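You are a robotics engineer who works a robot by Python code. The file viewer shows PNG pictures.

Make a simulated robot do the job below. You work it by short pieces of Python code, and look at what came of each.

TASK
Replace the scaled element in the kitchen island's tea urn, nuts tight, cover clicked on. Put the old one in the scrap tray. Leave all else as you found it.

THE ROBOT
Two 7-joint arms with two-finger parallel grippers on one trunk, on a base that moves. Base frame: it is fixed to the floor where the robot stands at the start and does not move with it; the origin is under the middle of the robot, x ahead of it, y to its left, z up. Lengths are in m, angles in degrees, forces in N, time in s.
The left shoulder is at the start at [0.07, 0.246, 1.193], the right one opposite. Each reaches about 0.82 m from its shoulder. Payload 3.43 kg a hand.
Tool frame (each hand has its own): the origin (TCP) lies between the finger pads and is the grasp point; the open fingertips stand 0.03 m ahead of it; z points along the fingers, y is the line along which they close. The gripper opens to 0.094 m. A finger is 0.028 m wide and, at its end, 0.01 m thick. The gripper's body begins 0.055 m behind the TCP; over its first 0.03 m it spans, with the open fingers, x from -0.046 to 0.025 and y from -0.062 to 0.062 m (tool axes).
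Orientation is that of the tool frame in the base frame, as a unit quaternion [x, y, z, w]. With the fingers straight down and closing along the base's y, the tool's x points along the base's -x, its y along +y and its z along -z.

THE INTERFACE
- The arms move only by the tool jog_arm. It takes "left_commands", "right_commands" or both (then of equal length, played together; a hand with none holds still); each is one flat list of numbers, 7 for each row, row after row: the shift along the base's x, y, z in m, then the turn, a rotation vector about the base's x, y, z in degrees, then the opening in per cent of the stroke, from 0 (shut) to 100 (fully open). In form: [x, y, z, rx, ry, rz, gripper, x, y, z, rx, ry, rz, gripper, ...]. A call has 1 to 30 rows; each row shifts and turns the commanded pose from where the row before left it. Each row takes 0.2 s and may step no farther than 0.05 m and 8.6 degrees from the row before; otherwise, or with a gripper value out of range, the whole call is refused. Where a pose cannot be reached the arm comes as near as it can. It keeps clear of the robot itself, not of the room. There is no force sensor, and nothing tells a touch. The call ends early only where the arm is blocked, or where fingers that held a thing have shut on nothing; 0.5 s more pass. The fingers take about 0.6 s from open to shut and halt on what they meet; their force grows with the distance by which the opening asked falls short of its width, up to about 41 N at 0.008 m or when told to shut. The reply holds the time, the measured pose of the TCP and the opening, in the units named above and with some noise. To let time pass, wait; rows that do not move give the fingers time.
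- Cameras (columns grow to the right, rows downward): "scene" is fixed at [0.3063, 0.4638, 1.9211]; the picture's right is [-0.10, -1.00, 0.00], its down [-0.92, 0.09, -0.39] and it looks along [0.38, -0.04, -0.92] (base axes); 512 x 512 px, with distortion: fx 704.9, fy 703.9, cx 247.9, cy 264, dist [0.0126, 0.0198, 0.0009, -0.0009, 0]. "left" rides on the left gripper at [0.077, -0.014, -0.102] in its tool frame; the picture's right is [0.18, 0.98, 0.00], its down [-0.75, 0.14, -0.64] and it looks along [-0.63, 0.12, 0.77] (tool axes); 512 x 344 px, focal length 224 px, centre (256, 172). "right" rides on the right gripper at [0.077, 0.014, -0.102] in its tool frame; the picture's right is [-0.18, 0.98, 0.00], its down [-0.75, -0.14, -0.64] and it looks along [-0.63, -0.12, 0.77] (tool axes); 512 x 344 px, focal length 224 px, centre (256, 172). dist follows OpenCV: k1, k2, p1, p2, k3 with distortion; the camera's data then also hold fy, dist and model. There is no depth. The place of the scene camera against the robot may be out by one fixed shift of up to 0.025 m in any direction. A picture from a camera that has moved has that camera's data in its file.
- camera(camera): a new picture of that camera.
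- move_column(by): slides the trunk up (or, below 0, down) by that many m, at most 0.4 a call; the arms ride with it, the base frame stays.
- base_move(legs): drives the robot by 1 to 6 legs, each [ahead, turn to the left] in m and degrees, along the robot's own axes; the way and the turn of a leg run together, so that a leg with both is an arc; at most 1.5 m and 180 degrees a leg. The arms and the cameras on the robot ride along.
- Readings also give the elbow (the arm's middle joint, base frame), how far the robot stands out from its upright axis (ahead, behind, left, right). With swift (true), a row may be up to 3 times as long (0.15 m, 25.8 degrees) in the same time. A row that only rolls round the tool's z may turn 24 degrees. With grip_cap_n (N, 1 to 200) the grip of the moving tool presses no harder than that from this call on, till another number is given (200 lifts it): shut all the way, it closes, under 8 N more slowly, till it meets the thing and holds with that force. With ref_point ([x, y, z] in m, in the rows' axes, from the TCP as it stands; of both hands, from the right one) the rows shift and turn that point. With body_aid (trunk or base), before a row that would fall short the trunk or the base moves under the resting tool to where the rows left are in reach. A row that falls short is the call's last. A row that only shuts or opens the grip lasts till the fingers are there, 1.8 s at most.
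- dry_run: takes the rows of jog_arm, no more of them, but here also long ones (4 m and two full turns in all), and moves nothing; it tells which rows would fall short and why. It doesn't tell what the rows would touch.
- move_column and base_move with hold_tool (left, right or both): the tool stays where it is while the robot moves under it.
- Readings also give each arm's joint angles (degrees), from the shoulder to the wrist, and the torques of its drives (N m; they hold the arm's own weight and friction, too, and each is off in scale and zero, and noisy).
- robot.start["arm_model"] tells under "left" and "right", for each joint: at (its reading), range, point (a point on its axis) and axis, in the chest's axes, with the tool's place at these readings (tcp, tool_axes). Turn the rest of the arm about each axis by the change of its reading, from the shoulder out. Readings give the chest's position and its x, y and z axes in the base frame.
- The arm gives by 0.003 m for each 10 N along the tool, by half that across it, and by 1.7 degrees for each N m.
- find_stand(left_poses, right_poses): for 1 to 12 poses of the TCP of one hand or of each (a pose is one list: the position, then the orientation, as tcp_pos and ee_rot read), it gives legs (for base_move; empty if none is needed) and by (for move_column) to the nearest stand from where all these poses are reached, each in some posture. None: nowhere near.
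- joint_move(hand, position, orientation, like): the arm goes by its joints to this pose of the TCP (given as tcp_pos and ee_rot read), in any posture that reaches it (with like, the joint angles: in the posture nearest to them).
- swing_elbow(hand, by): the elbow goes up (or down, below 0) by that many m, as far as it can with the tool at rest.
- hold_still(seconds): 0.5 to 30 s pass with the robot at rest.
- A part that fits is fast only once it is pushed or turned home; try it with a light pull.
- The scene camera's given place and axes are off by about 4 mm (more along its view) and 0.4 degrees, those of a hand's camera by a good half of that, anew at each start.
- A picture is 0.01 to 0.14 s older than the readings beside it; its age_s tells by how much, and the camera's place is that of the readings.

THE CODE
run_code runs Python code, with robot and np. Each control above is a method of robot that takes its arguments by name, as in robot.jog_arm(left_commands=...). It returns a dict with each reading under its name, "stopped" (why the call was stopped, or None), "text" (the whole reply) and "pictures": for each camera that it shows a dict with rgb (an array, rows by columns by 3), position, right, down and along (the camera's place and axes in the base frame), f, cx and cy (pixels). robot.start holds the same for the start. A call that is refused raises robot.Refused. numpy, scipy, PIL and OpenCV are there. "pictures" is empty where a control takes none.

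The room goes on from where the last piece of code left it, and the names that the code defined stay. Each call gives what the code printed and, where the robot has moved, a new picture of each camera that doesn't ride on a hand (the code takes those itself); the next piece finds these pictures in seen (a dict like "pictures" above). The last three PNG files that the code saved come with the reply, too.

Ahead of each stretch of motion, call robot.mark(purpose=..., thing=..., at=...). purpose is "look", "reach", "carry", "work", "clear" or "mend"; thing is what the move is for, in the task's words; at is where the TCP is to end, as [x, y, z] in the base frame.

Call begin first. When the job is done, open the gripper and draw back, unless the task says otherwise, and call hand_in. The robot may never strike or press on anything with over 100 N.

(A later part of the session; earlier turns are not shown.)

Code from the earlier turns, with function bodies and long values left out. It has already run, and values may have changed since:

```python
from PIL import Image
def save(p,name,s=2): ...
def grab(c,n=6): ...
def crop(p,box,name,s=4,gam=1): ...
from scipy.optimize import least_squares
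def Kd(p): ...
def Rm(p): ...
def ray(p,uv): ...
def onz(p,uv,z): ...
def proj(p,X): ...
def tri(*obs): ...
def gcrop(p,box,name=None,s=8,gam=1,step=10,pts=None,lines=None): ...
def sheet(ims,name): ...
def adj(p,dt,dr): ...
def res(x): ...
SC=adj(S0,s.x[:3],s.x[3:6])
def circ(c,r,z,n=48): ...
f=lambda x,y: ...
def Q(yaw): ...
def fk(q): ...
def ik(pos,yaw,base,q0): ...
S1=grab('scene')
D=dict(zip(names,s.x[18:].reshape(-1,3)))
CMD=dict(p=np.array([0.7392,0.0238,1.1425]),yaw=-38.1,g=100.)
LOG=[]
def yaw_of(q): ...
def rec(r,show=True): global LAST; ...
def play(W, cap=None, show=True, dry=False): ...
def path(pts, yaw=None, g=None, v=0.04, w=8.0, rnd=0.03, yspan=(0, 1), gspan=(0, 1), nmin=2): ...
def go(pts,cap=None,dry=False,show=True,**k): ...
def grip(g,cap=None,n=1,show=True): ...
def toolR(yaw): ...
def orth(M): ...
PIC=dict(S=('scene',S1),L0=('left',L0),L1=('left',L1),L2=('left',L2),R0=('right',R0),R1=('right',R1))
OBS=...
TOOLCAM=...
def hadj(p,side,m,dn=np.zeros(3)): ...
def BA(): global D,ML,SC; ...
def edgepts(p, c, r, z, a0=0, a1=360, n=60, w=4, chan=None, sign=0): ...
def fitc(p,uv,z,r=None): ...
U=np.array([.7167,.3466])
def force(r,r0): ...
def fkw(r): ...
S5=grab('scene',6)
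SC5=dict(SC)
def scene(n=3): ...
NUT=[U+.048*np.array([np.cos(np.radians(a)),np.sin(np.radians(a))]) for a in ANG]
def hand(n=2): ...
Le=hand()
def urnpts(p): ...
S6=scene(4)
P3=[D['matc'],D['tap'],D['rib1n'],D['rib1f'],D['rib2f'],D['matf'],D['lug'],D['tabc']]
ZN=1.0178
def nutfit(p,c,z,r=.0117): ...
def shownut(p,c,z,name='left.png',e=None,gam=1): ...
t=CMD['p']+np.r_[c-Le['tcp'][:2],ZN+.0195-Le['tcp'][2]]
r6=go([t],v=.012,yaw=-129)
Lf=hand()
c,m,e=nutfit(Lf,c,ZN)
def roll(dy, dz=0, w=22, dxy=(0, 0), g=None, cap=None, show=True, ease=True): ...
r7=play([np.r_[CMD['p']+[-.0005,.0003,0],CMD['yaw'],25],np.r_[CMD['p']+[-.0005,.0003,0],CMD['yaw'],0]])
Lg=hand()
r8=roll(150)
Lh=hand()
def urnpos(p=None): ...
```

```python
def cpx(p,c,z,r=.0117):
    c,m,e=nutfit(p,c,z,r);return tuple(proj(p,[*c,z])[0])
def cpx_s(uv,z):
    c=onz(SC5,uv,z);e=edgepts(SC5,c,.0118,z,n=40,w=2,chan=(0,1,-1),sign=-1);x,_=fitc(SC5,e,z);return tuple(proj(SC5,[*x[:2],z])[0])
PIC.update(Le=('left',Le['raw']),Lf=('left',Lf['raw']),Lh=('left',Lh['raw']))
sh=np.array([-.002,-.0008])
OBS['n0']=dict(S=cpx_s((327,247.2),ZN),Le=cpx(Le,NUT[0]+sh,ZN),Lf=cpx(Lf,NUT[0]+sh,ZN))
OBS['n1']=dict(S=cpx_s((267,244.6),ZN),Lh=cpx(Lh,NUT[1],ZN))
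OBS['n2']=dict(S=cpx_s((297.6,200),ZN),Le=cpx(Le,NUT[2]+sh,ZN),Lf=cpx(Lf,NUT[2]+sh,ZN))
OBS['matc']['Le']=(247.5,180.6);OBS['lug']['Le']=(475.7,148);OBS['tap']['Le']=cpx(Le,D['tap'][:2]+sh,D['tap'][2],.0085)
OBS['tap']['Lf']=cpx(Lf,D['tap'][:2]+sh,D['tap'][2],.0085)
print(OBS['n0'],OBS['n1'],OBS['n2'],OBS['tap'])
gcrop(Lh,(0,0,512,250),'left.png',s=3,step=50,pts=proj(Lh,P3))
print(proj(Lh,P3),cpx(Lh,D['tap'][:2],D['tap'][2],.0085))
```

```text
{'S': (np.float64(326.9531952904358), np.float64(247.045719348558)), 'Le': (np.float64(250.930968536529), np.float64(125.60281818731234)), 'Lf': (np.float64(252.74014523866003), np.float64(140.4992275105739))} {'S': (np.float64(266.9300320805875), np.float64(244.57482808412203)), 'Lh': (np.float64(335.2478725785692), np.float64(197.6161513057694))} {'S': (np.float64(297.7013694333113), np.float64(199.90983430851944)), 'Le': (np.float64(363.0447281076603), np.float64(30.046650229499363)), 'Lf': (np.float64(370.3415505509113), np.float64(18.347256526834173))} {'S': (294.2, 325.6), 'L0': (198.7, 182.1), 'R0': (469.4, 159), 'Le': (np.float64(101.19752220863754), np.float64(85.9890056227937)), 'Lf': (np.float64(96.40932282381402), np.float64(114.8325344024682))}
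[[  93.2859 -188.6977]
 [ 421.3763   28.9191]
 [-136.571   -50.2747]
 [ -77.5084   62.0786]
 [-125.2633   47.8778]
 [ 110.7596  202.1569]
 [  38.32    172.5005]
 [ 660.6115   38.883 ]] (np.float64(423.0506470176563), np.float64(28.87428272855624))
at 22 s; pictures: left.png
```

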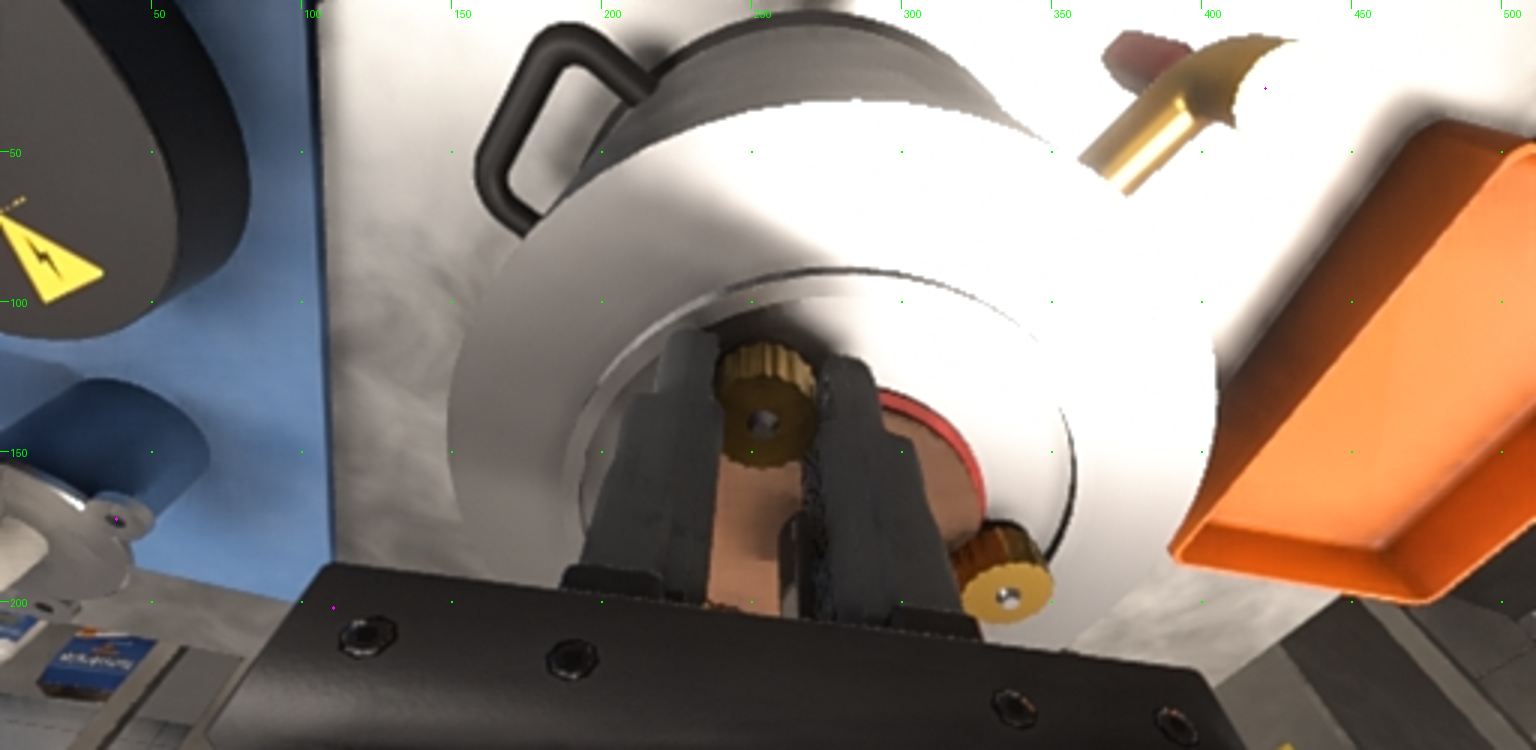

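```python
OBS['lug']['Lh']=(38,173);OBS['n0']['Lh']=(253.7,140.8)
SIG={'Le':.0005,'Lf':.0005,'Lh':.0005}
def BA():
    global SC,ML,D
    names=list(OBS);hp=[k for k in PIC if k!='S'];sg=np.repeat([SIG.get(k,.001) for k in hp],3)
    X0=np.array([tri(*[(PIC[k][1],uv) for k,uv in OBS[n].items()])[0] for n in names])
    def res(x):
        m={'left':x[6:12],'right':x[12:18]};g=x[18:25];dn=x[25:25+3*len(hp)].reshape(-1,3);X=x[25+3*len(hp):].reshape(-1,3)
        cams={'S':adj(S1,x[:3],x[3:6])}
        for k,d in zip(hp,dn):cams[k]=hadj(PIC[k][1],PIC[k][0],m[PIC[k][0]],d)
        r=[]
        for k,c in cams.items():
            ii=[i for i,n in enumerate(names) if k in OBS[n]]
            if ii:r+=list(((proj(c,X[ii])-np.array([OBS[names[i]][k] for i in ii]))/np.array([[.25 if names[i][0]=='n' else .5] for i in ii])).ravel())
        r+=list(x[0:3]/.012)+list(x[3:6]/.005)+list(x[6:9]/.002)+list(x[9:12]/.004)+list(x[12:15]/.002)+list(x[15:18]/.004)+list(dn.ravel()/sg)
        tc=adj(TOOLCAM,x[6:9],x[9:12]);w,zt,sx,sz,sa,sb,fx=g
        r+=list(((proj(tc,[[fx+w,-.047,zt],[fx-w,-.047,zt],[fx+w,.047,zt],[fx-w,.047,zt]])-np.array([(180,100.8),(181.2,139),(328,126.2),(314.3,159.2)]))/.6).ravel())+[(w-.0135)/.001,(zt-.03)/.0007,fx/.001]
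        scr=np.array([[sx,-sa,sz],[sx,-sb,sz],[sx,sb,sz],[sx,sa,sz]])
        r+=list(((proj(tc,scr)-np.array([(122.3,211.8),(190.3,219.5),(337.7,235.8),(391.6,241.8)]))/.6).ravel())+[(sx-.023)/.005]
        r+=list(((proj(cams['S'],scr@toolR(-20).T+np.array([.7165,.3477,1.1162]))-np.array([(332.7,195.3),(318,192),(282.8,184),(268,180.5)]))/.8).ravel())
        D=dict(zip(names,X))
        r+=[(D['matc'][2]-D['tabc'][2]-.004)/.001,(D['matc'][2]-D['matf'][2])/.0003]+[(D['t1'][2]-D['t%d'%i][2])/.0003 for i in range(2,7)]+[(D['rib1n'][2]-D[b][2])/.0005 for b in['rib1f','rib2f','rib2n']]+[(D['rib1n'][2]-D['matc'][2]-.007)/.002]+[(D['n0'][2]-D[b][2])/.0003 for b in['n1','n2']]
        return np.array(r)
    s=least_squares(res,np.r_[np.zeros(18),.014,.03,.021,-.06,.04,.02,0,np.zeros(3*len(hp)),X0.ravel()],loss='soft_l1',f_scale=2,x_scale=.001)
    sd=np.sqrt(np.diag(np.linalg.inv(s.jac.T@s.jac)))
    print(s.x[:24].reshape(4,6),s.x[24],s.cost);print(sd[:24].reshape(4,6));print(dict(zip(hp,(1000*s.x[25:25+3*len(hp)].reshape(-1,3)).round(1))))
    D=dict(zip(names,s.x[25+3*len(hp):].reshape(-1,3)))
    for n,e in zip(names,sd[25+3*len(hp):].reshape(-1,3)):print(n,D[n],(e*1000).round(1))
    SC=adj(S1,s.x[:3],s.x[3:6]);ML=s.x[6:12]
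BA()
NN=np.array([D['n%d'%i] for i in range(3)]);print(NN.mean(0),np.linalg.norm(NN-NN.mean(0),axis=1))
for p in (Lg,Lh):print(p['R'].T@(D['n0']-p['tcp'])*1000)
```

```text
[[-0.0061 -0.005  -0.0149 -0.0031 -0.0005 -0.0012]
 [-0.0014  0.001   0.0013 -0.0045 -0.003  -0.003 ]
 [ 0.0006  0.0006  0.0009 -0.0006  0.004   0.001 ]
 [ 0.0135  0.0297  0.0242 -0.0625  0.0387  0.0213]] 0.0006763507116821935 19.104178139805576
[[0.0024 0.002  0.0025 0.0021 0.0023 0.002 ]
 [0.0005 0.0002 0.0008 0.0011 0.0021 0.0017]
 [0.0015 0.0016 0.0016 0.0024 0.0029 0.0025]
 [0.0002 0.0007 0.0007 0.0009 0.0004 0.0003]]
{'L0': array([ 0.1, -0.4,  1.8]), 'L1': array([-0.3,  1. , -0.6]), 'L2': array([-0.2, -0.4,  0.4]), 'R0': array([-0.2,  0.3, -0.2]), 'R1': array([-0. , -0.2, -0.1]), 'Le': array([ 0.2, -0.2, -0.3]), 'Lf': array([-0. , -0.1,  0. ]), 'Lh': array([-0.6, -0. , -0.2])}
matc [0.6027 0.1258 0.8545] [0.7 0.8 1.5]
matf [1.034  0.2048 0.8545] [1.5 1.1 1.5]
tabc [0.4199 0.6896 0.8501] [1.2 1.5 1.8]
tap [0.5867 0.3649 0.9872] [0.5 0.4 1.1]
rib1n [ 0.7838 -0.0328  0.8626] [1.  0.9 1.5]
rib1f [ 0.8804 -0.0157  0.8625] [1.2 1.1 1.5]
rib2f [ 0.888  -0.0557  0.8627] [1.3 1.2 1.5]
rib2n [ 0.791  -0.0724  0.8627] [1.  1.  1.5]
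t1 [0.6596 0.37   1.0411] [0.5 0.5 1.3]
t2 [0.6554 0.3392 1.0411] [0.5 0.5 1.3]
t3 [0.6856 0.3507 1.0411] [0.6 0.5 1.3]
t4 [0.7394 0.4028 1.0411] [0.8 0.6 1.3]
t5 [0.7344 0.3703 1.0411] [0.8 0.6 1.3]
t6 [0.7271 0.3182 1.0411] [0.8 0.6 1.3]
knob [0.7147 0.3468 1.0618] [0.8 0.5 1.5]
lug [0.9096 0.139  0.9324] [1.  0.8 1.3]
trayc [0.7137 0.5725 0.8914] [0.9 1.3 2.4]
n0 [0.6857 0.309  1.0188] [0.3 0.3 1. ]
n1 [0.697  0.3908 1.0188] [0.4 0.5 1. ]
n2 [0.7622 0.3396 1.0188] [0.4 0.4 1.1]
[0.715  0.3465 1.0188] [0.0476 0.0478 0.0477]
[ 1.4372  0.1261 18.7757]
[ 1.294   0.3619 20.1038]
at 22 s; pictures: none, as the robot has not moved
```

```python
U=np.array([.715,.3465]);ZN=1.0188;ZU=.997;ZMAT=.8545
NUT=[np.array([.6857,.3088]),np.array([.697,.3908]),np.array([.7622,.3396])]
BIAS=np.array([0,-.0016,-.0003])
def urnpts(p):return np.vstack([proj(p,circ(U,r,z)) for r,z in [(.013,1.029),(.04,1.005),(.1,ZU)]]+[proj(p,circ(n,.012,ZN,24)) for n in NUT])
def urnpos(p=None):
    p=p or scene(3);e=edgepts(p,U,.1,ZU,100,260,n=50);x,m=fitc(p,e,ZU,.0997)
    e=edgepts(p,D['tap'],.0085,D['tap'][2],n=30,w=3,chan=(0,1,-1),sign=-1);t,_=fitc(p,e,D['tap'][2]);d=t[:2]-x[:2]
    return x[:2],round(np.degrees(np.arctan2(-d[1],-d[0])),2)
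SC5=dict(SC);SC5['rgb']=S5['rgb'];print(urnpos(SC5))
W=path([CMD['p']+[0,0,.0035]],yaw=205,w=22)
e=np.array([.00135,.0002,0])
for w in W:w[:2]=NUT[0]-(toolR(w[3])@e)[:2]-BIAS[:2]
print(play(W,dry=True))
try:
    r9=play(W)
    Li=hand();print(Li['alt'])
    sheet([gcrop(p,(195,85,315,190),s=6,gam=.7) for p in(Lg,Li)],'a.png');print(urnpos())
except robot.Refused as x:print('refused',x)
```

```text
(array([0.7153, 0.3463]), np.float64(-8.13))
every row is in reach
t 24.7 stop None cmd [0.6844 0.31   1.0414] 205.0 err mm [-0.3 -1.2 -2.4] ypr [-154.9    0.3   -0.2] open 0.0219 
   q [125.3, 8.6, -83.1, 115.1, 83.1, -78.1, 150.1] tau [13.0, -9.49, -11.37, -7.37, 0.11, 0.62, -0.01]
[[0.6835 0.3079 1.0396]
 [0.6841 0.3088 1.039 ]
 [0.6852 0.3089 1.04  ]]
(array([0.7153, 0.3463]), np.float64(-8.11))
at 25 s; pictures: scene, a.png
```

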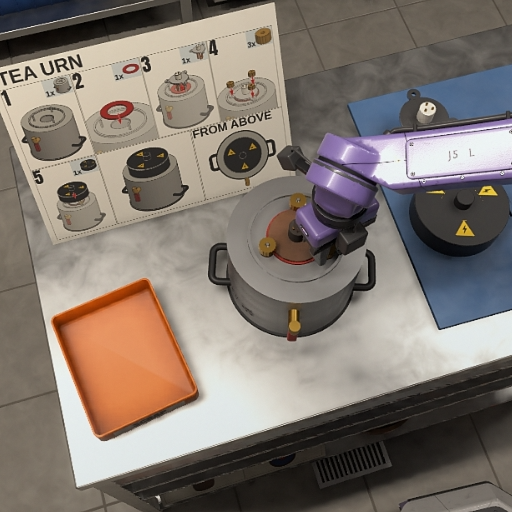

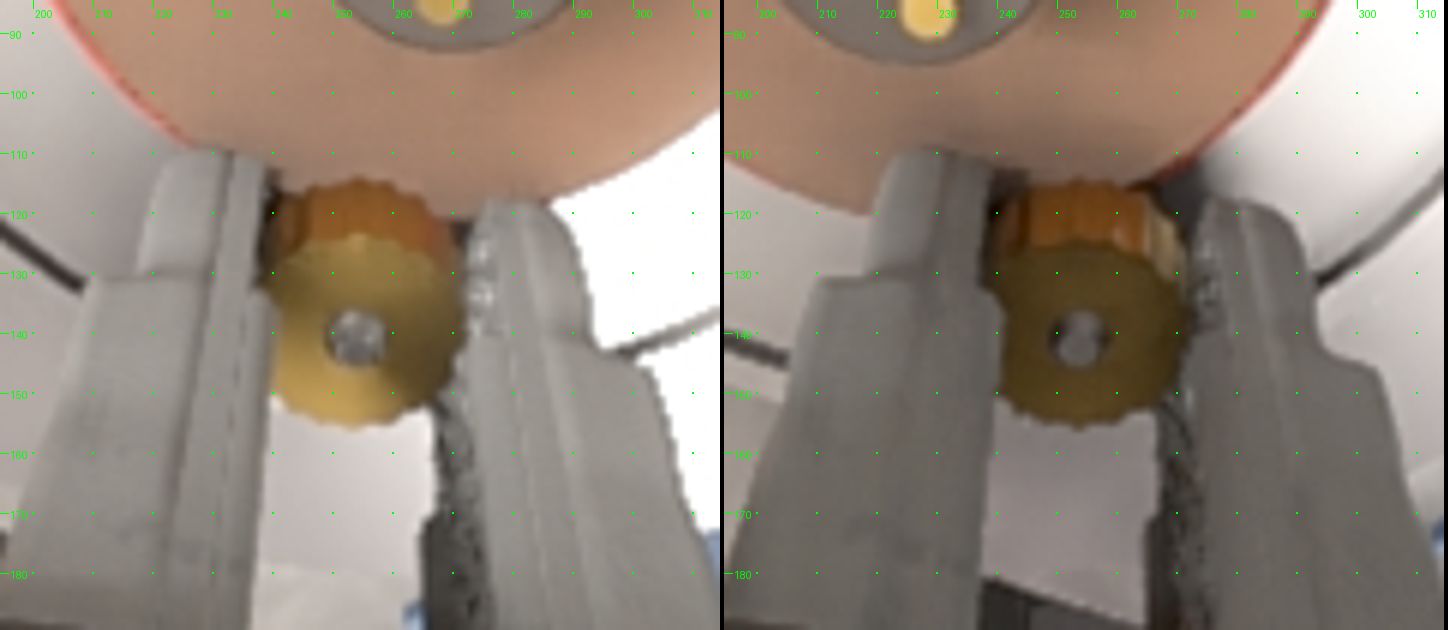

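```python
W=path([CMD['p']+[0,0,.002]],yaw=221,w=22)
for w in W:w[:2]=NUT[0]-(toolR(w[3])@e)[:2]-BIAS[:2]
r10=play(W)
Lj=hand();print(Lj['alt'],force(r10,r9))
sheet([gcrop(p,(230,105,280,160),s=9,gam=.7) for p in(Lg,Li,Lj)],'a.png');print(urnpos())
for p in(Lg,Li,Lj):
    q=hadj(p['raw'],'left',ML);print(fitc(q,edgepts(q,U,.0133,1.029,n=40,w=3),1.029))
```

```text
t 25.6 stop None cmd [0.6845 0.3097 1.0434] 221.0 err mm [-0.1 -1.3 -4.3] ypr [-138.7    0.4   -0. ] open 0.0219 
   q [124.5, 8.3, -83.2, 115.2, 84.0, -78.7, 166.3] tau [15.27, -11.02, -11.95, -8.03, 0.2, 0.48, -0.02]
[[0.6839 0.3067 1.0392]
 [0.6844 0.3084 1.0391]
 [0.6849 0.3085 1.039 ]] [ 0.5 -2.2  5. ]
(array([0.7153, 0.3463]), np.float64(-8.11))
(array([0.7149, 0.3462, 0.013 ]), np.float64(0.08))
(array([0.7138, 0.3463, 0.013 ]), np.float64(0.22))
(array([0.7145, 0.3459, 0.0133]), np.float64(0.54))
at 26 s; pictures: scene, a.png
```

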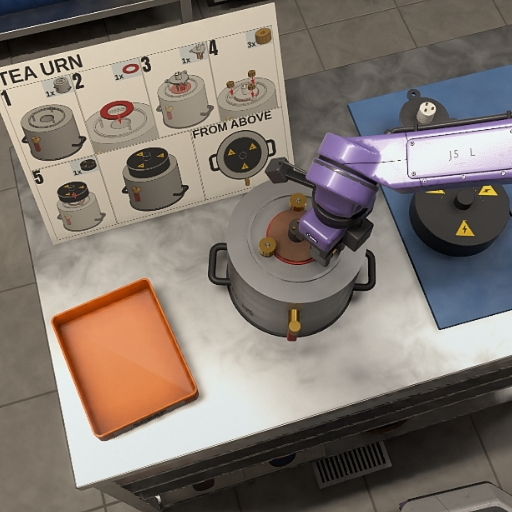

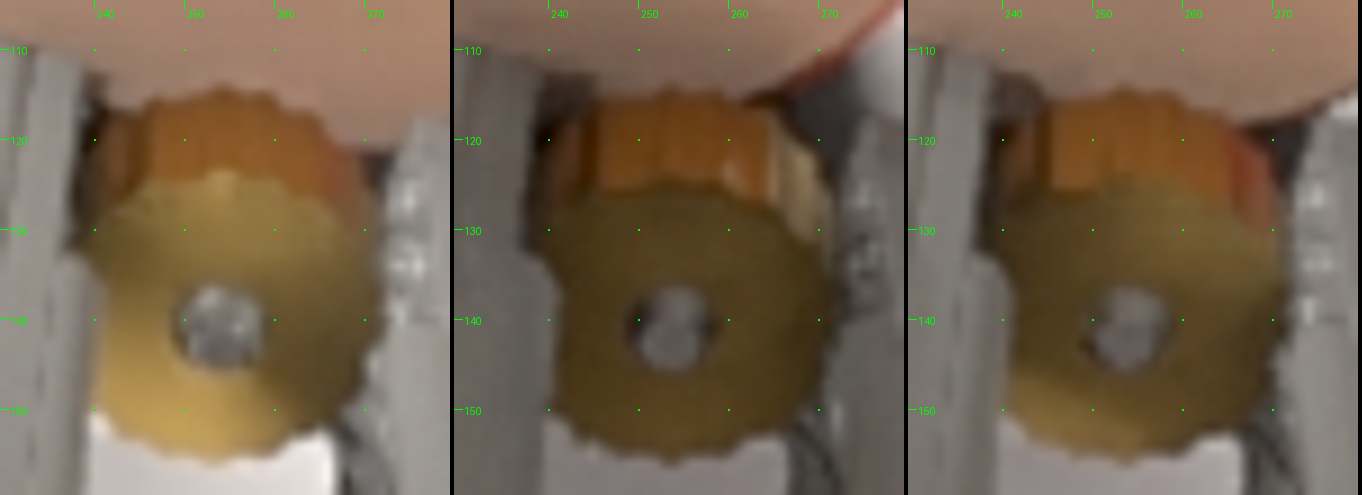

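```python
def at(n,z):return np.r_[n,z]-BIAS
p=at(NUT[0],1.039)
play([np.r_[p,CMD['yaw'],33]],show=False)
r11=roll(-345,w=23.5)
Lk=hand();c,m,_=nutfit(Lk,NUT[0],ZN+.001);print(Lk['alt'],c,m,(c-Lk['tcp'][:2])*1000,Lk['R'].T@(np.r_[c,ZN+.001]-Lk['tcp'])*1000)
shownut(Lk,c,ZN+.001)
c2,m,_=nutfit(Lk,NUT[2],ZN);print(c2,m,c2-c,NUT[2]-NUT[0])
```

```text
t 30.7 stop None cmd [0.6857 0.3104 1.0393] -124.0 err mm [-1.2 -1.2  0.6] ypr [-123.9    0.2   -0.1] open 0.0311 
   q [158.0, 15.7, -72.9, 114.9, 37.3, -54.0, -160.8] tau [8.56, -12.16, -2.77, -7.41, -0.13, 0.05, -0.11]
[[0.6847 0.3082 1.0391]
 [0.6845 0.3092 1.0399]
 [0.6842 0.3107 1.0384]] [0.6852 0.3089] 0.22 [ 0.6755 -0.0231] [ 0.4083  0.6265 19.3241]
[0.7621 0.3396] 0.17 [0.0768 0.0307] [0.0765 0.0308]
at 31 s; pictures: scene, left.png
```

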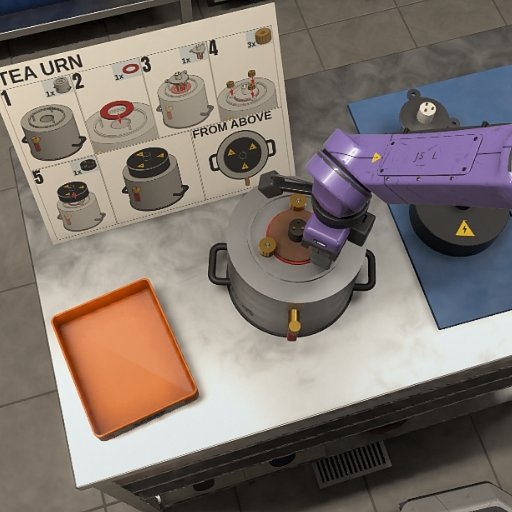

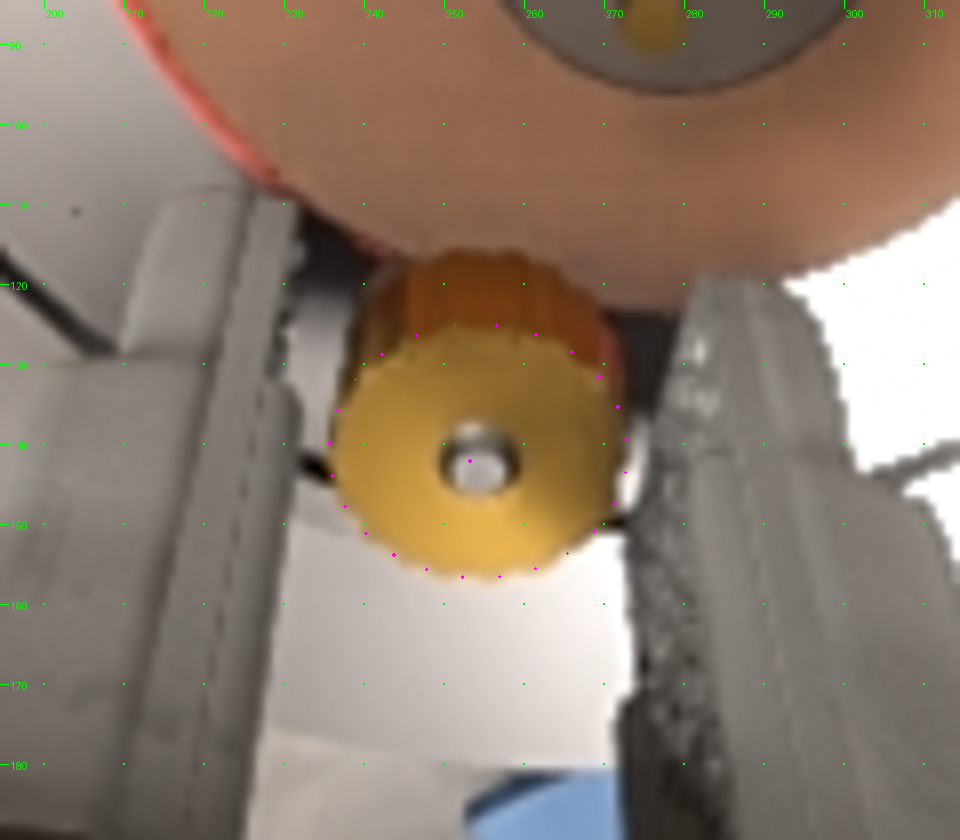

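```python
p=CMD['p']+[.0005,0,0]
r12=play([np.r_[p,CMD['yaw'],0]]);z0=fkw(r12)[0][2]
ims=[gcrop(hand(1),(230,105,280,160),s=7,gam=.7)]
for i,(dy,dz) in enumerate([(110,.0035),(115,.0005),(115,.0005)]):
    r=roll(dy,dz=dz,w=23.5);h=hand(1);ims.append(gcrop(h,(230,105,280,160),s=7,gam=.7))
    lag=CMD['p'][2]-h['tcp'][2];print('rise',h['tcp'][2]-z0,'lag',lag,h['tcp'])
    if lag<.0015:break
sheet(ims,'a.png');print(urnpos())
```

```text
t 31.8 stop None cmd [0.6862 0.3104 1.0393] -124.0 err mm [-1.3 -1.3  0.6] ypr [-123.9    0.2   -0.1] open 0.0229 
   q [158.1, 15.8, -72.9, 114.7, 37.3, -54.1, -160.8] tau [7.84, -11.96, -4.09, -7.67, -0.2, 0.23, -0.06]
t 33.8 stop None cmd [0.6862 0.3104 1.0428] -14.0 err mm [-0.9 -1.4 -3.1] ypr [-14.1  -0.1  -0.2] open 0.0229 
   q [139.5, 10.9, -78.4, 115.1, 65.3, -65.5, -65.2] tau [12.01, -12.48, -9.76, -7.03, -0.36, -0.2, -0.01]
rise 0.00038096563204037537 lag 0.002824873801300809 [0.685  0.3089 1.04  ]
t 35.8 stop None cmd [0.6862 0.3104 1.0433] 101.0 err mm [-1.2  0.2 -3.6] ypr [101.   -0.1  -0.1] open 0.0229 
   q [129.5, 9.2, -81.9, 114.9, 78.2, -74.3, 46.6] tau [13.02, -11.3, -11.82, -8.78, 0.28, 0.82, 0.01]
rise 0.0007512303383301333 lag 0.002954609095010996 [0.6852 0.3097 1.0403]
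t 37.7 stop None cmd [0.6862 0.3104 1.0438] 216.0 err mm [-2.2 -2.  -4.1] ypr [-144.    -0.1   -0.2] open 0.0229 
   q [124.7, 8.4, -83.6, 115.1, 84.2, -78.9, 160.9] tau [14.77, -9.75, -12.49, -8.64, 0.28, 0.78, -0.01]
rise 0.0012345624730358828 lag 0.0029712769603051914 [0.6845 0.3083 1.0408]
(array([0.7153, 0.3463]), np.float64(-8.09))
at 38 s; pictures: scene, a.png
```

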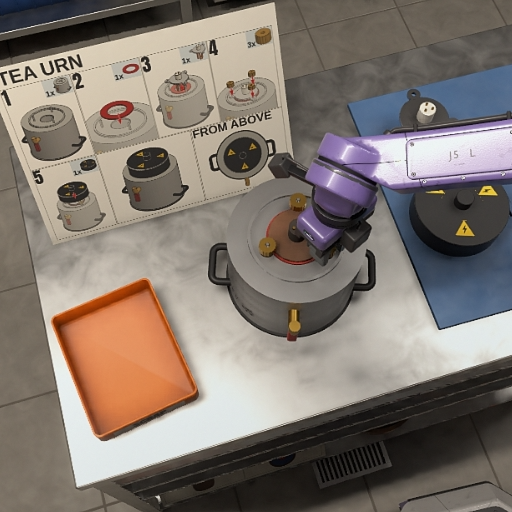

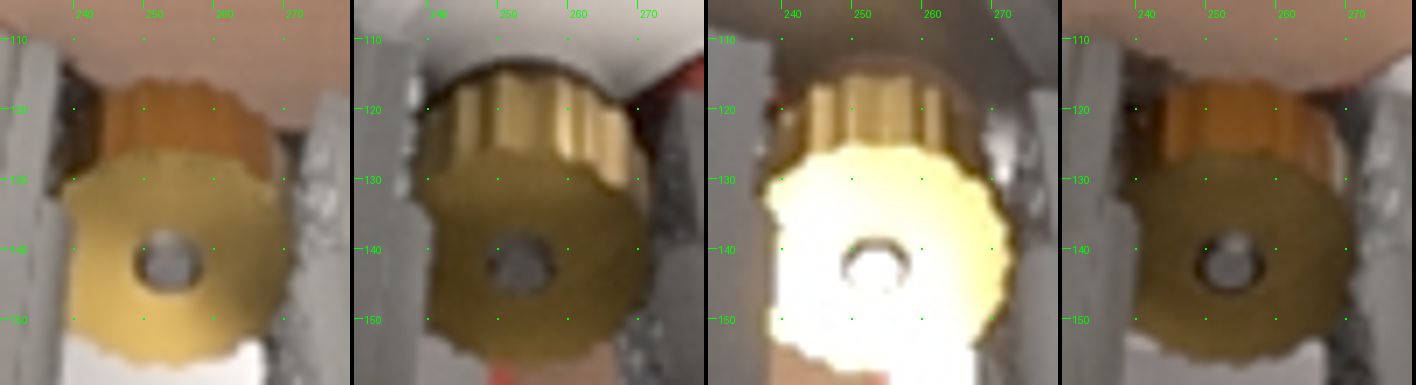

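```python
p=np.array([.6859,.3104,1.0403])
play([np.r_[p,CMD['yaw'],33]],show=False)
r11=roll(-345,w=23.5)
Lk2=hand();c,m,_=nutfit(Lk2,NUT[0],ZN+.002);c2,m2,_=nutfit(Lk2,NUT[2],ZN);print(c,m,c2-c,Lk2['R'].T@(np.r_[c,ZN+.002]-Lk2['tcp'])*1000)
r12=grip(0);z0=fkw(r12)[0][2]
ims=[gcrop(q,(230,105,280,160),s=6,gam=.8) for q in(Lf,Lk,Lk2)]
for i,(dy,dz) in enumerate([(70,.0035),(160,.0005),(118,.0005)]):
    r=roll(dy,dz=dz,w=23.5);h=hand(1);ims.append(gcrop(h,(230,105,280,160),s=6,gam=.7))
    lag=CMD['p'][2]-h['tcp'][2];print('rise',h['tcp'][2]-z0,'lag',lag,h['tcp'])
    if lag<.0015:break
sheet(ims,'a.png');print(urnpos())
```

```text
t 42.6 stop None cmd [0.6859 0.3104 1.0403] -129.0 err mm [ 0.2 -0.8  0.6] ypr [-129.2    0.1   -0.2] open 0.0309 
   q [156.7, 15.3, -73.4, 114.8, 39.7, -54.7, -167.7] tau [7.43, -11.8, -3.17, -7.53, -0.13, -0.08, 0.01]
[0.6858 0.309 ] 0.26 [0.0765 0.0304] [ 0.0772  0.9247 19.2873]
t 43.3 stop None cmd [0.6859 0.3104 1.0403] -129.0 err mm [-1.  -1.7 -1.1] ypr [-129.2    0.1   -0.2] open 0.0219 
   q [156.7, 15.2, -73.4, 114.8, 39.6, -54.7, -167.5] tau [8.08, -11.3, -4.06, -6.61, -0.26, -0.21, -0.16]
t 44.7 stop None cmd [0.6859 0.3104 1.0438] -59.0 err mm [-1.2 -1.7 -4.3] ypr [-58.9  -0.2  -0.1] open 0.0216 
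   q [144.1, 11.6, -77.2, 115.1, 59.1, -62.3, -107.7] tau [10.29, -12.62, -8.32, -8.81, -0.16, 0.28, 0.02]
rise 0.0004282528454273571 lag 0.0027928958351555178 [0.6849 0.3088 1.041 ]
t 47.1 stop None cmd [0.6859 0.3104 1.0443] 101.0 err mm [ 0.  -1.3 -2.4] ypr [101.   -0.   -0.3] open 0.0216 
   q [128.9, 9.0, -82.4, 114.9, 79.1, -75.3, 46.7] tau [12.79, -9.71, -12.75, -8.08, -0.14, 0.77, -0.03]
rise 0.0018305033786634173 lag 0.0018906453019194025 [0.6851 0.3093 1.0424]
t 49.0 stop None cmd [0.6859 0.3104 1.0448] 219.0 err mm [ 0.  -1.3 -2.5] ypr [-141.     0.1   -0.1] open 0.0216 
   q [123.8, 8.3, -84.1, 115.0, 85.2, -79.9, 163.9] tau [14.17, -8.78, -12.87, -7.61, -0.04, 0.41, -0.03]
rise 0.0014862023091337662 lag 0.0027349463714489985 [0.6851 0.3093 1.0421]
(array([0.7152, 0.3463]), np.float64(-8.14))
at 49 s; pictures: scene, a.png
```

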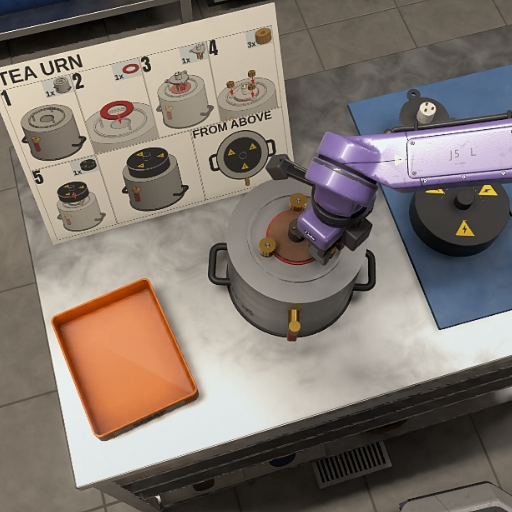

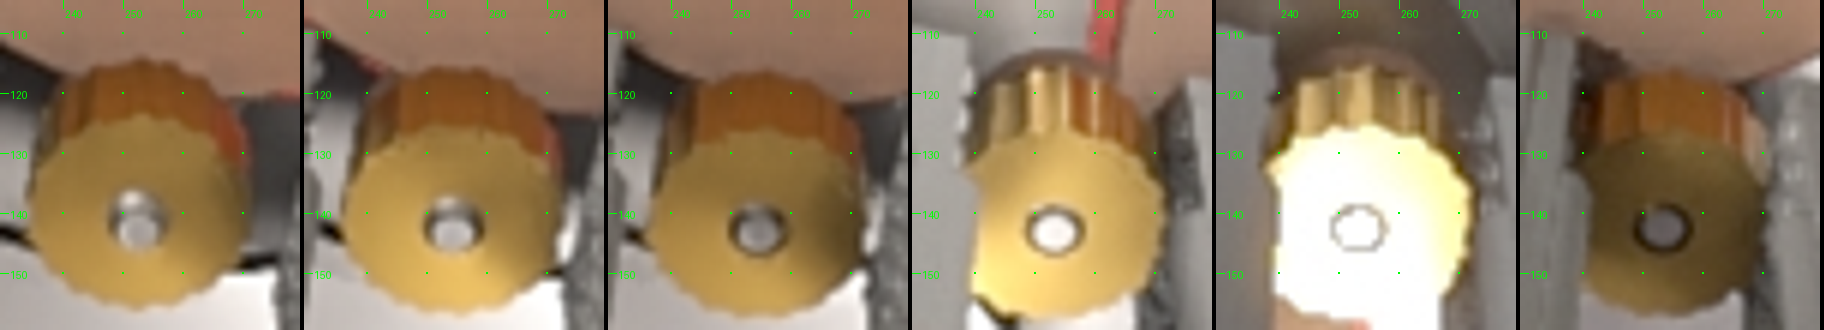

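```python
TOT=1038
def cycle(n,tot,segs,xy,y0=-129):
    p=np.r_[xy,1.0385+tot/360*.001]
    play([np.r_[p,CMD['yaw'],33]],show=False)
    roll(y0-CMD['yaw'],w=23.5,show=False)
    h=hand(1);z=ZN+tot/360*.001;c,m,_=nutfit(h,n,z);off=h['R'].T@(np.r_[c,z]-h['tcp'])*1000;print('nut',c,m,'in tool',off.round(1))
    ims=[gcrop(h,(230,105,280,160),s=7,gam=.8)]
    if np.abs(off[:2]).max()>2:return tot,None,ims
    z0=fkw(grip(0,show=False))[0][2]
    for i,dy in enumerate(segs):
        r=roll(dy,dz=dy/360*.001+(.0035 if i==0 else 0),w=23.5);tot+=dy;h=hand(1);ims.append(gcrop(h,(230,105,280,160),s=7,gam=.7))
        rise=h['tcp'][2]-z0;lag=CMD['p'][2]-h['tcp'][2];print(tot,'rise',round(rise*1000,1),'lag',round(lag*1000,1),h['tcp'])
        if lag<.0015:return tot,True,ims
    return tot,False,ims
TOT,free,ims=cycle(NUT[0],TOT,[80,160,108],[.6861,.3105]);sheet(ims,'a.png');print(free,urnpos())
```

```text
nut [0.685  0.3088] 0.3 in tool [-0.6  0.9 20.2]
t 56.5 stop None cmd [0.6861 0.3105 1.0451] -49.0 err mm [-0.6 -1.2 -2.6] ypr [-48.8  -0.2  -0.4] open 0.0223 
   q [141.0, 10.9, -78.3, 115.0, 63.4, -64.9, -99.1] tau [11.93, -12.91, -9.04, -10.16, 0.17, 0.43, 0.01]
1118 rise 0.1 lag 2.2 [0.685  0.3091 1.0429]
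t 58.9 stop None cmd [0.6861 0.3105 1.0455] 111.0 err mm [-1.5 -1.5 -4.3] ypr [111.3  -0.1  -0.1] open 0.0223 
   q [127.6, 8.7, -82.8, 114.9, 80.6, -76.6, 56.8] tau [13.47, -11.41, -11.85, -8.84, 0.34, 0.73, 0.02]
1278 rise 0.2 lag 2.6 [0.6851 0.3086 1.0429]
t 60.8 stop None cmd [0.6861 0.3105 1.0458] 219.0 err mm [-1.4 -1.4 -4.2] ypr [-141.1    0.1   -0.3] open 0.0224 
   q [123.8, 8.5, -84.2, 114.7, 85.2, -80.5, 164.2] tau [14.73, -9.03, -13.34, -8.61, 0.27, 1.18, 0.0]
1386 rise 0.1 lag 3.0 [0.685  0.3091 1.0429]
False (array([0.715 , 0.3464]), np.float64(-8.23))
at 61 s; pictures: scene, a.png
```

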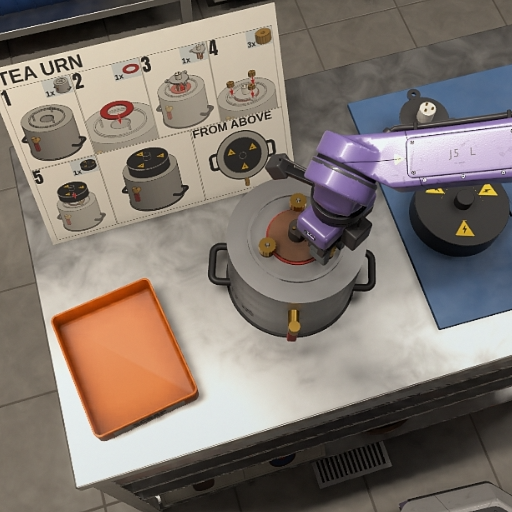

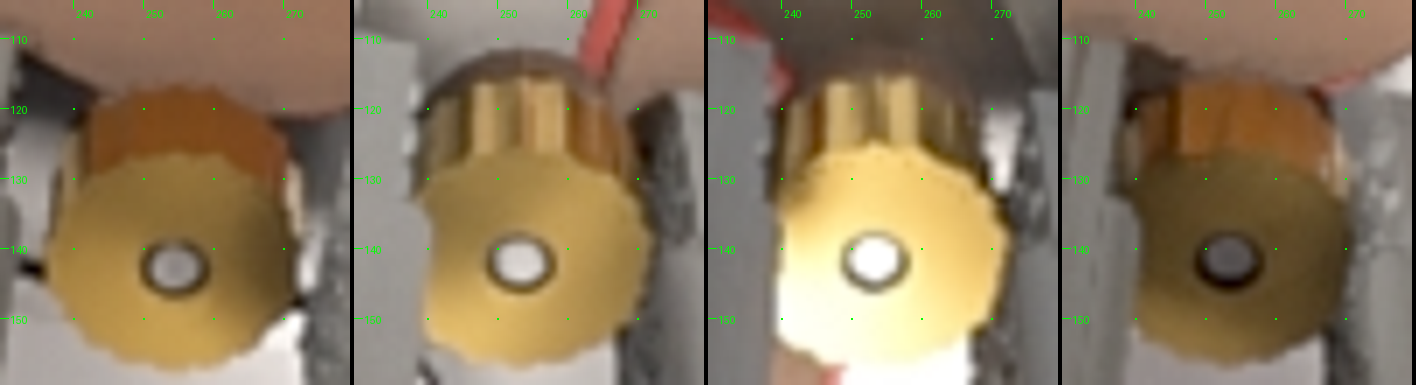

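```python
for i,l in enumerate(LOG):
    r=l['r'];print(i,r['time'],l['p'],round(l['yaw']),l['g'],((fkw(r)[0]-l['p'])*1000).round(1),'dF',force(r,LOG[i-1]['r']),r['left_joint angles'][0],r['left_joint torques'])
sheet([i.crop((100,190,230,330)).resize((390,420),Image.BICUBIC) for i in ims],'a.png')
```

```text
0 5.5 [0.7168 0.348  1.1155] -20 55.0 [ 0.1 -0.5  1. ] dF [  0.6 -14.3  -1.9] 154.1 [7.7, -12.8, -3.74, -8.45, -0.08, 0.08, -0.06]
1 7.1 [0.7167 0.3466 1.072 ] -20 45.0 [ 0.1 -1.5  2. ] dF [-0.6 -0.4 -3.7] 152.4 [8.57, -11.35, -3.35, -6.88, -0.07, 0.05, -0.1]
2 7.7 [0.7167 0.3466 1.072 ] -20 0.0 [ 0.8 -1.3  2.6] dF [-2.9 -3.6 -1.2] 152.4 [8.18, -10.67, -2.59, -5.1, -0.04, -0.71, -0.08]
3 9.5 [0.7167 0.3466 1.086 ] -20 0.0 [ 0.3 -0.9  0.7] dF [2.4 2.8 8.7] 153.2 [8.06, -14.64, -4.14, -8.59, -0.06, -0.1, -0.02]
4 12.7 [0.797 0.066 0.935] -20 0.0 [-0.4 -2.9 -1.1] dF [-4.1  3.4 10.5] 125.3 [20.31, -3.27, -5.34, -5.17, -0.01, -0.02, -0.22]
5 13.3 [0.797  0.066  0.9285] -20 0.0 [ 0.2 -2.5  4.3] dF [ -2.6   0.  -12.5] 125.2 [14.44, -1.73, -2.65, -2.32, -0.14, -0.55, -0.04]
6 14.0 [0.797 0.066 0.933] -20 44.0 [ 0.1 -2.5  0.8] dF [3.3 0.7 8. ] 125.4 [18.98, -3.53, -4.74, -4.0, -0.02, 0.3, -0.14]
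7 17.7 [0.6871 0.3088 1.058 ] -122 36.0 [-0.6 -1.5 -1. ] dF [ 1.2 -2.7  9.3] 160.0 [7.04, -11.99, -2.14, -7.06, -0.08, 0.11, -0.14]
8 18.6 [0.6853 0.3094 1.0379] -129 36.0 [-0.1 -1.8 -0.4] dF [-0.7 -1.5 -0.8] 161.0 [6.43, -11.81, -1.58, -6.31, -0.03, -0.13, -0.14]
9 19.6 [0.6848 0.3097 1.0379] -129 0.0 [-0.2 -2.4 -0.7] dF [ 1.5  0.4 -1.6] 161.0 [5.96, -11.29, -1.37, -6.75, 0.15, 0.03, 0.16]
10 22.0 [0.6848 0.3097 1.0379] 21 0.0 [ 1.9 -0.9  1.5] dF [-11.5  -0.1   5.6] 137.1 [9.08, -7.17, -5.6, -2.33, -0.63, -1.37, 0.01]
11 24.7 [0.6844 0.31   1.0414] 205 0.0 [-0.9 -2.1 -1.7] dF [ 7.   9.  13.6] 125.3 [13.0, -9.49, -11.37, -7.37, 0.11, 0.62, -0.01]
12 25.6 [0.6845 0.3097 1.0434] 221 0.0 [-0.7 -3.  -4.2] dF [ 0.5 -2.2  5. ] 124.5 [15.27, -11.02, -11.95, -8.03, 0.2, 0.48, -0.02]
13 26.8 [0.6857 0.3104 1.0393] 221 33.0 [-0.7 -1.9 -1.4] dF [ -2.4   0.4 -15.7] 124.7 [11.61, -6.65, -8.27, -4.71, 0.0, 0.12, -0.12]
14 30.7 [0.6857 0.3104 1.0393] -124 33.0 [-1.  -2.2 -0.2] dF [ 4.2 -7.1  6.7] 158.0 [8.56, -12.16, -2.77, -7.41, -0.13, 0.05, -0.11]
15 31.8 [0.6862 0.3104 1.0393] -124 0.0 [-0.5 -1.9  0.3] dF [-0.3  2.7 -0.3] 158.1 [7.84, -11.96, -4.09, -7.67, -0.2, 0.23, -0.06]
16 33.8 [0.6862 0.3104 1.0428] -14 0.0 [-1.8 -1.9 -2.9] dF [-5.8  1.8 13.6] 139.5 [12.01, -12.48, -9.76, -7.03, -0.36, -0.2, -0.01]
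17 35.8 [0.6862 0.3104 1.0433] 101 0.0 [-1.4 -1.1 -2. ] dF [3.9 5.7 0.7] 129.5 [13.02, -11.3, -11.82, -8.78, 0.28, 0.82, 0.01]
18 37.7 [0.6862 0.3104 1.0438] 216 0.0 [-1.8 -2.2 -2.3] dF [-0.6  0.7  0.9] 124.7 [14.77, -9.75, -12.49, -8.64, 0.28, 0.78, -0.01]
19 38.7 [0.6859 0.3104 1.0403] 216 33.0 [-0.6 -1.1  1.4] dF [ -3.7  -2.9 -12.8] 124.8 [12.72, -6.99, -8.57, -4.6, -0.05, 0.04, -0.14]
20 42.6 [0.6859 0.3104 1.0403] -129 33.0 [-0.8 -1.5 -0.3] dF [ 4.5 -6.2  4.2] 156.7 [7.43, -11.8, -3.17, -7.53, -0.13, -0.08, 0.01]
21 43.3 [0.6859 0.3104 1.0403] -129 0.0 [-0.7 -1.4  0.3] dF [-1.9  0.6 -0.1] 156.7 [8.08, -11.3, -4.06, -6.61, -0.26, -0.21, -0.16]
22 44.7 [0.6859 0.3104 1.0438] -59 0.0 [-1.2 -1.8 -1.7] dF [-0.1  4.7  9.7] 144.1 [10.29, -12.62, -8.32, -8.81, -0.16, 0.28, 0.02]
23 47.1 [0.6859 0.3104 1.0443] 101 0.0 [-1.4 -1.1 -1.2] dF [-2.2  6.5  4.7] 128.9 [12.79, -9.71, -12.75, -8.08, -0.14, 0.77, -0.03]
24 49.0 [0.6859 0.3104 1.0448] 219 0.0 [-1.4 -1.5 -2.2] dF [-0.8 -1.4  0.8] 123.8 [14.17, -8.78, -12.87, -7.61, -0.04, 0.41, -0.03]
25 50.1 [0.6861 0.3105 1.0414] 219 33.0 [-0.7 -1.8  0.5] dF [ -1.1  -2.6 -13.7] 123.8 [12.64, -6.49, -8.4, -4.66, -0.06, 0.0, -0.14]
26 54.1 [0.6861 0.3105 1.0414] -129 33.0 [-1.2 -0.8  1.2] dF [ 4.4 -5.6  4.6] 153.6 [9.14, -12.4, -3.8, -6.95, -0.08, 0.16, -0.12]
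27 54.7 [0.6861 0.3105 1.0414] -129 0.0 [-1.1 -1.5  1.4] dF [-0.3  1.4 -0.2] 153.8 [7.65, -11.8, -4.17, -7.64, -0.24, 0.09, -0.02]
28 56.5 [0.6861 0.3105 1.0451] -49 0.0 [-1.4 -1.6 -2. ] dF [ 0.3  3.5 12.7] 141.0 [11.93, -12.91, -9.04, -10.16, 0.17, 0.43, 0.01]
29 58.9 [0.6861 0.3105 1.0455] 111 0.0 [-1.4 -2.1 -2.2] dF [-1.6  3.8  2.6] 127.6 [13.47, -11.41, -11.85, -8.84, 0.34, 0.73, 0.02]
30 60.8 [0.6861 0.3105 1.0458] 219 0.0 [-1.6 -1.6 -2.6] dF [-0.5  4.3 -0. ] 123.8 [14.73, -9.03, -13.34, -8.61, 0.27, 1.18, 0.0]
at 61 s; pictures: a.png
```

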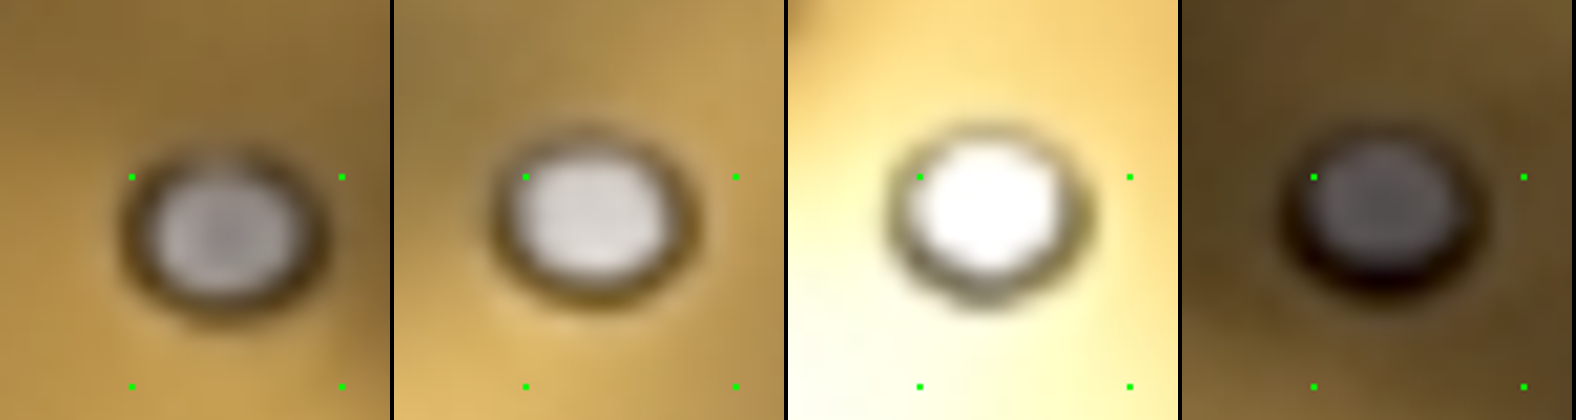

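```python
import time
t0=time.time()
TOT,free,ims=cycle(NUT[0],TOT,[100,248],[.6858,.3105]);sheet(ims,'a.png');print(free,urnpos(),time.time()-t0)
```

```text
nut [0.6851 0.309 ] 0.26 in tool [-0.3  0.6 20.7]
t 68.1 stop None cmd [0.6858 0.3105 1.0461] -29.0 err mm [-2.4 -1.1 -0.1] ypr [-28.9   0.   -0. ] open 0.0227 
   q [137.5, 9.8, -79.8, 115.0, 68.1, -68.1, -80.5] tau [10.47, -9.74, -6.97, -5.67, -0.1, -0.01, -0.07]
1486 rise 3.3 lag -0.3 [0.6844 0.3092 1.0465]
True (array([0.715 , 0.3463]), np.float64(-8.26)) 15.678386926651001
at 68 s; pictures: scene, a.png
```

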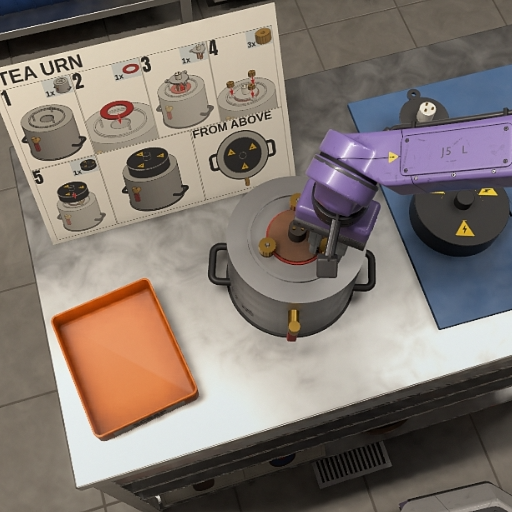

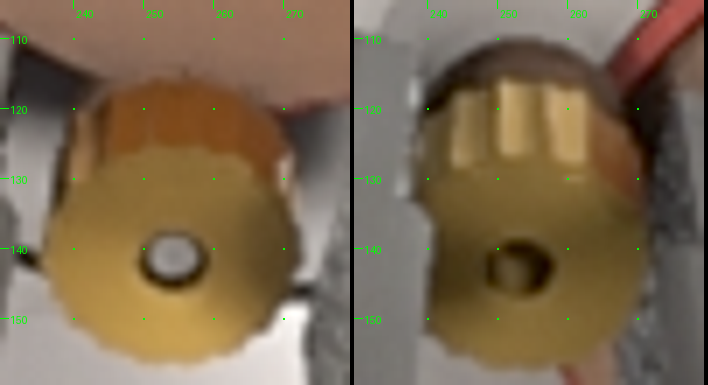

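```python
q=hadj(Lf['raw'],'left',ML);c,m,_=nutfit(q,NUT[0],ZN)
for hgt in[.012,.013,.014,.015,.016]:print(hgt,proj(q,circ(c,.0117,ZN-hgt,200))[:,1].min())
SPOT=[np.array([.671,.005]),np.array([.662,.054]),np.array([.653,.103])]
robot.mark(purpose='carry',thing='first nut',at=[*SPOT[0],.889])
p=CMD['p'].copy()
W1=[np.r_[p[:2],p[2]+dz,CMD['yaw'],0] for dz in(.004,.010,.018)]
def pathfrom(W1,pts,**k):
    keep=dict(CMD);w=np.array(W1[-1]);CMD.update(p=w[:3].copy(),yaw=w[3],g=w[4]);W=path(pts,**k);CMD.update(keep);return np.vstack([W1,W])
W=pathfrom(W1,[[*p[:2],1.08],[.675,.17,1.07],[*SPOT[0],.97],[*SPOT[0],.895]],yaw=-80,v=.045)
print(len(W),play(W,dry=True))
ra=play(W)
h=hand(1);print(h['alt']);save(h,'left.png')
S7=scene();gcrop(S7,(240,185,355,290),'a.png',s=8,gam=.8);print(urnpos(S7))
```

```text
0.012 114.44909359307421
0.013 113.7453035161113
0.014 113.04903318151236
0.015 112.3601627111149
0.016 111.67857476138394
14 every row is in reach
t 71.6 stop None cmd [0.671 0.005 0.895] -80.0 err mm [-2. -2.  0.] ypr [-80.2  -0.2   0. ] open 0.0227 
   q [137.2, -3.3, -22.7, 126.0, 58.9, -25.7, -100.7] tau [18.08, -1.93, -3.27, -3.21, -0.11, -0.12, -0.12]
[[0.6699 0.0038 0.895 ]
 [0.669  0.003  0.895 ]
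 [0.6707 0.0037 0.8948]]
(array([0.715 , 0.3463]), np.float64(-8.27))
at 72 s; pictures: scene, left.png, a.png
```

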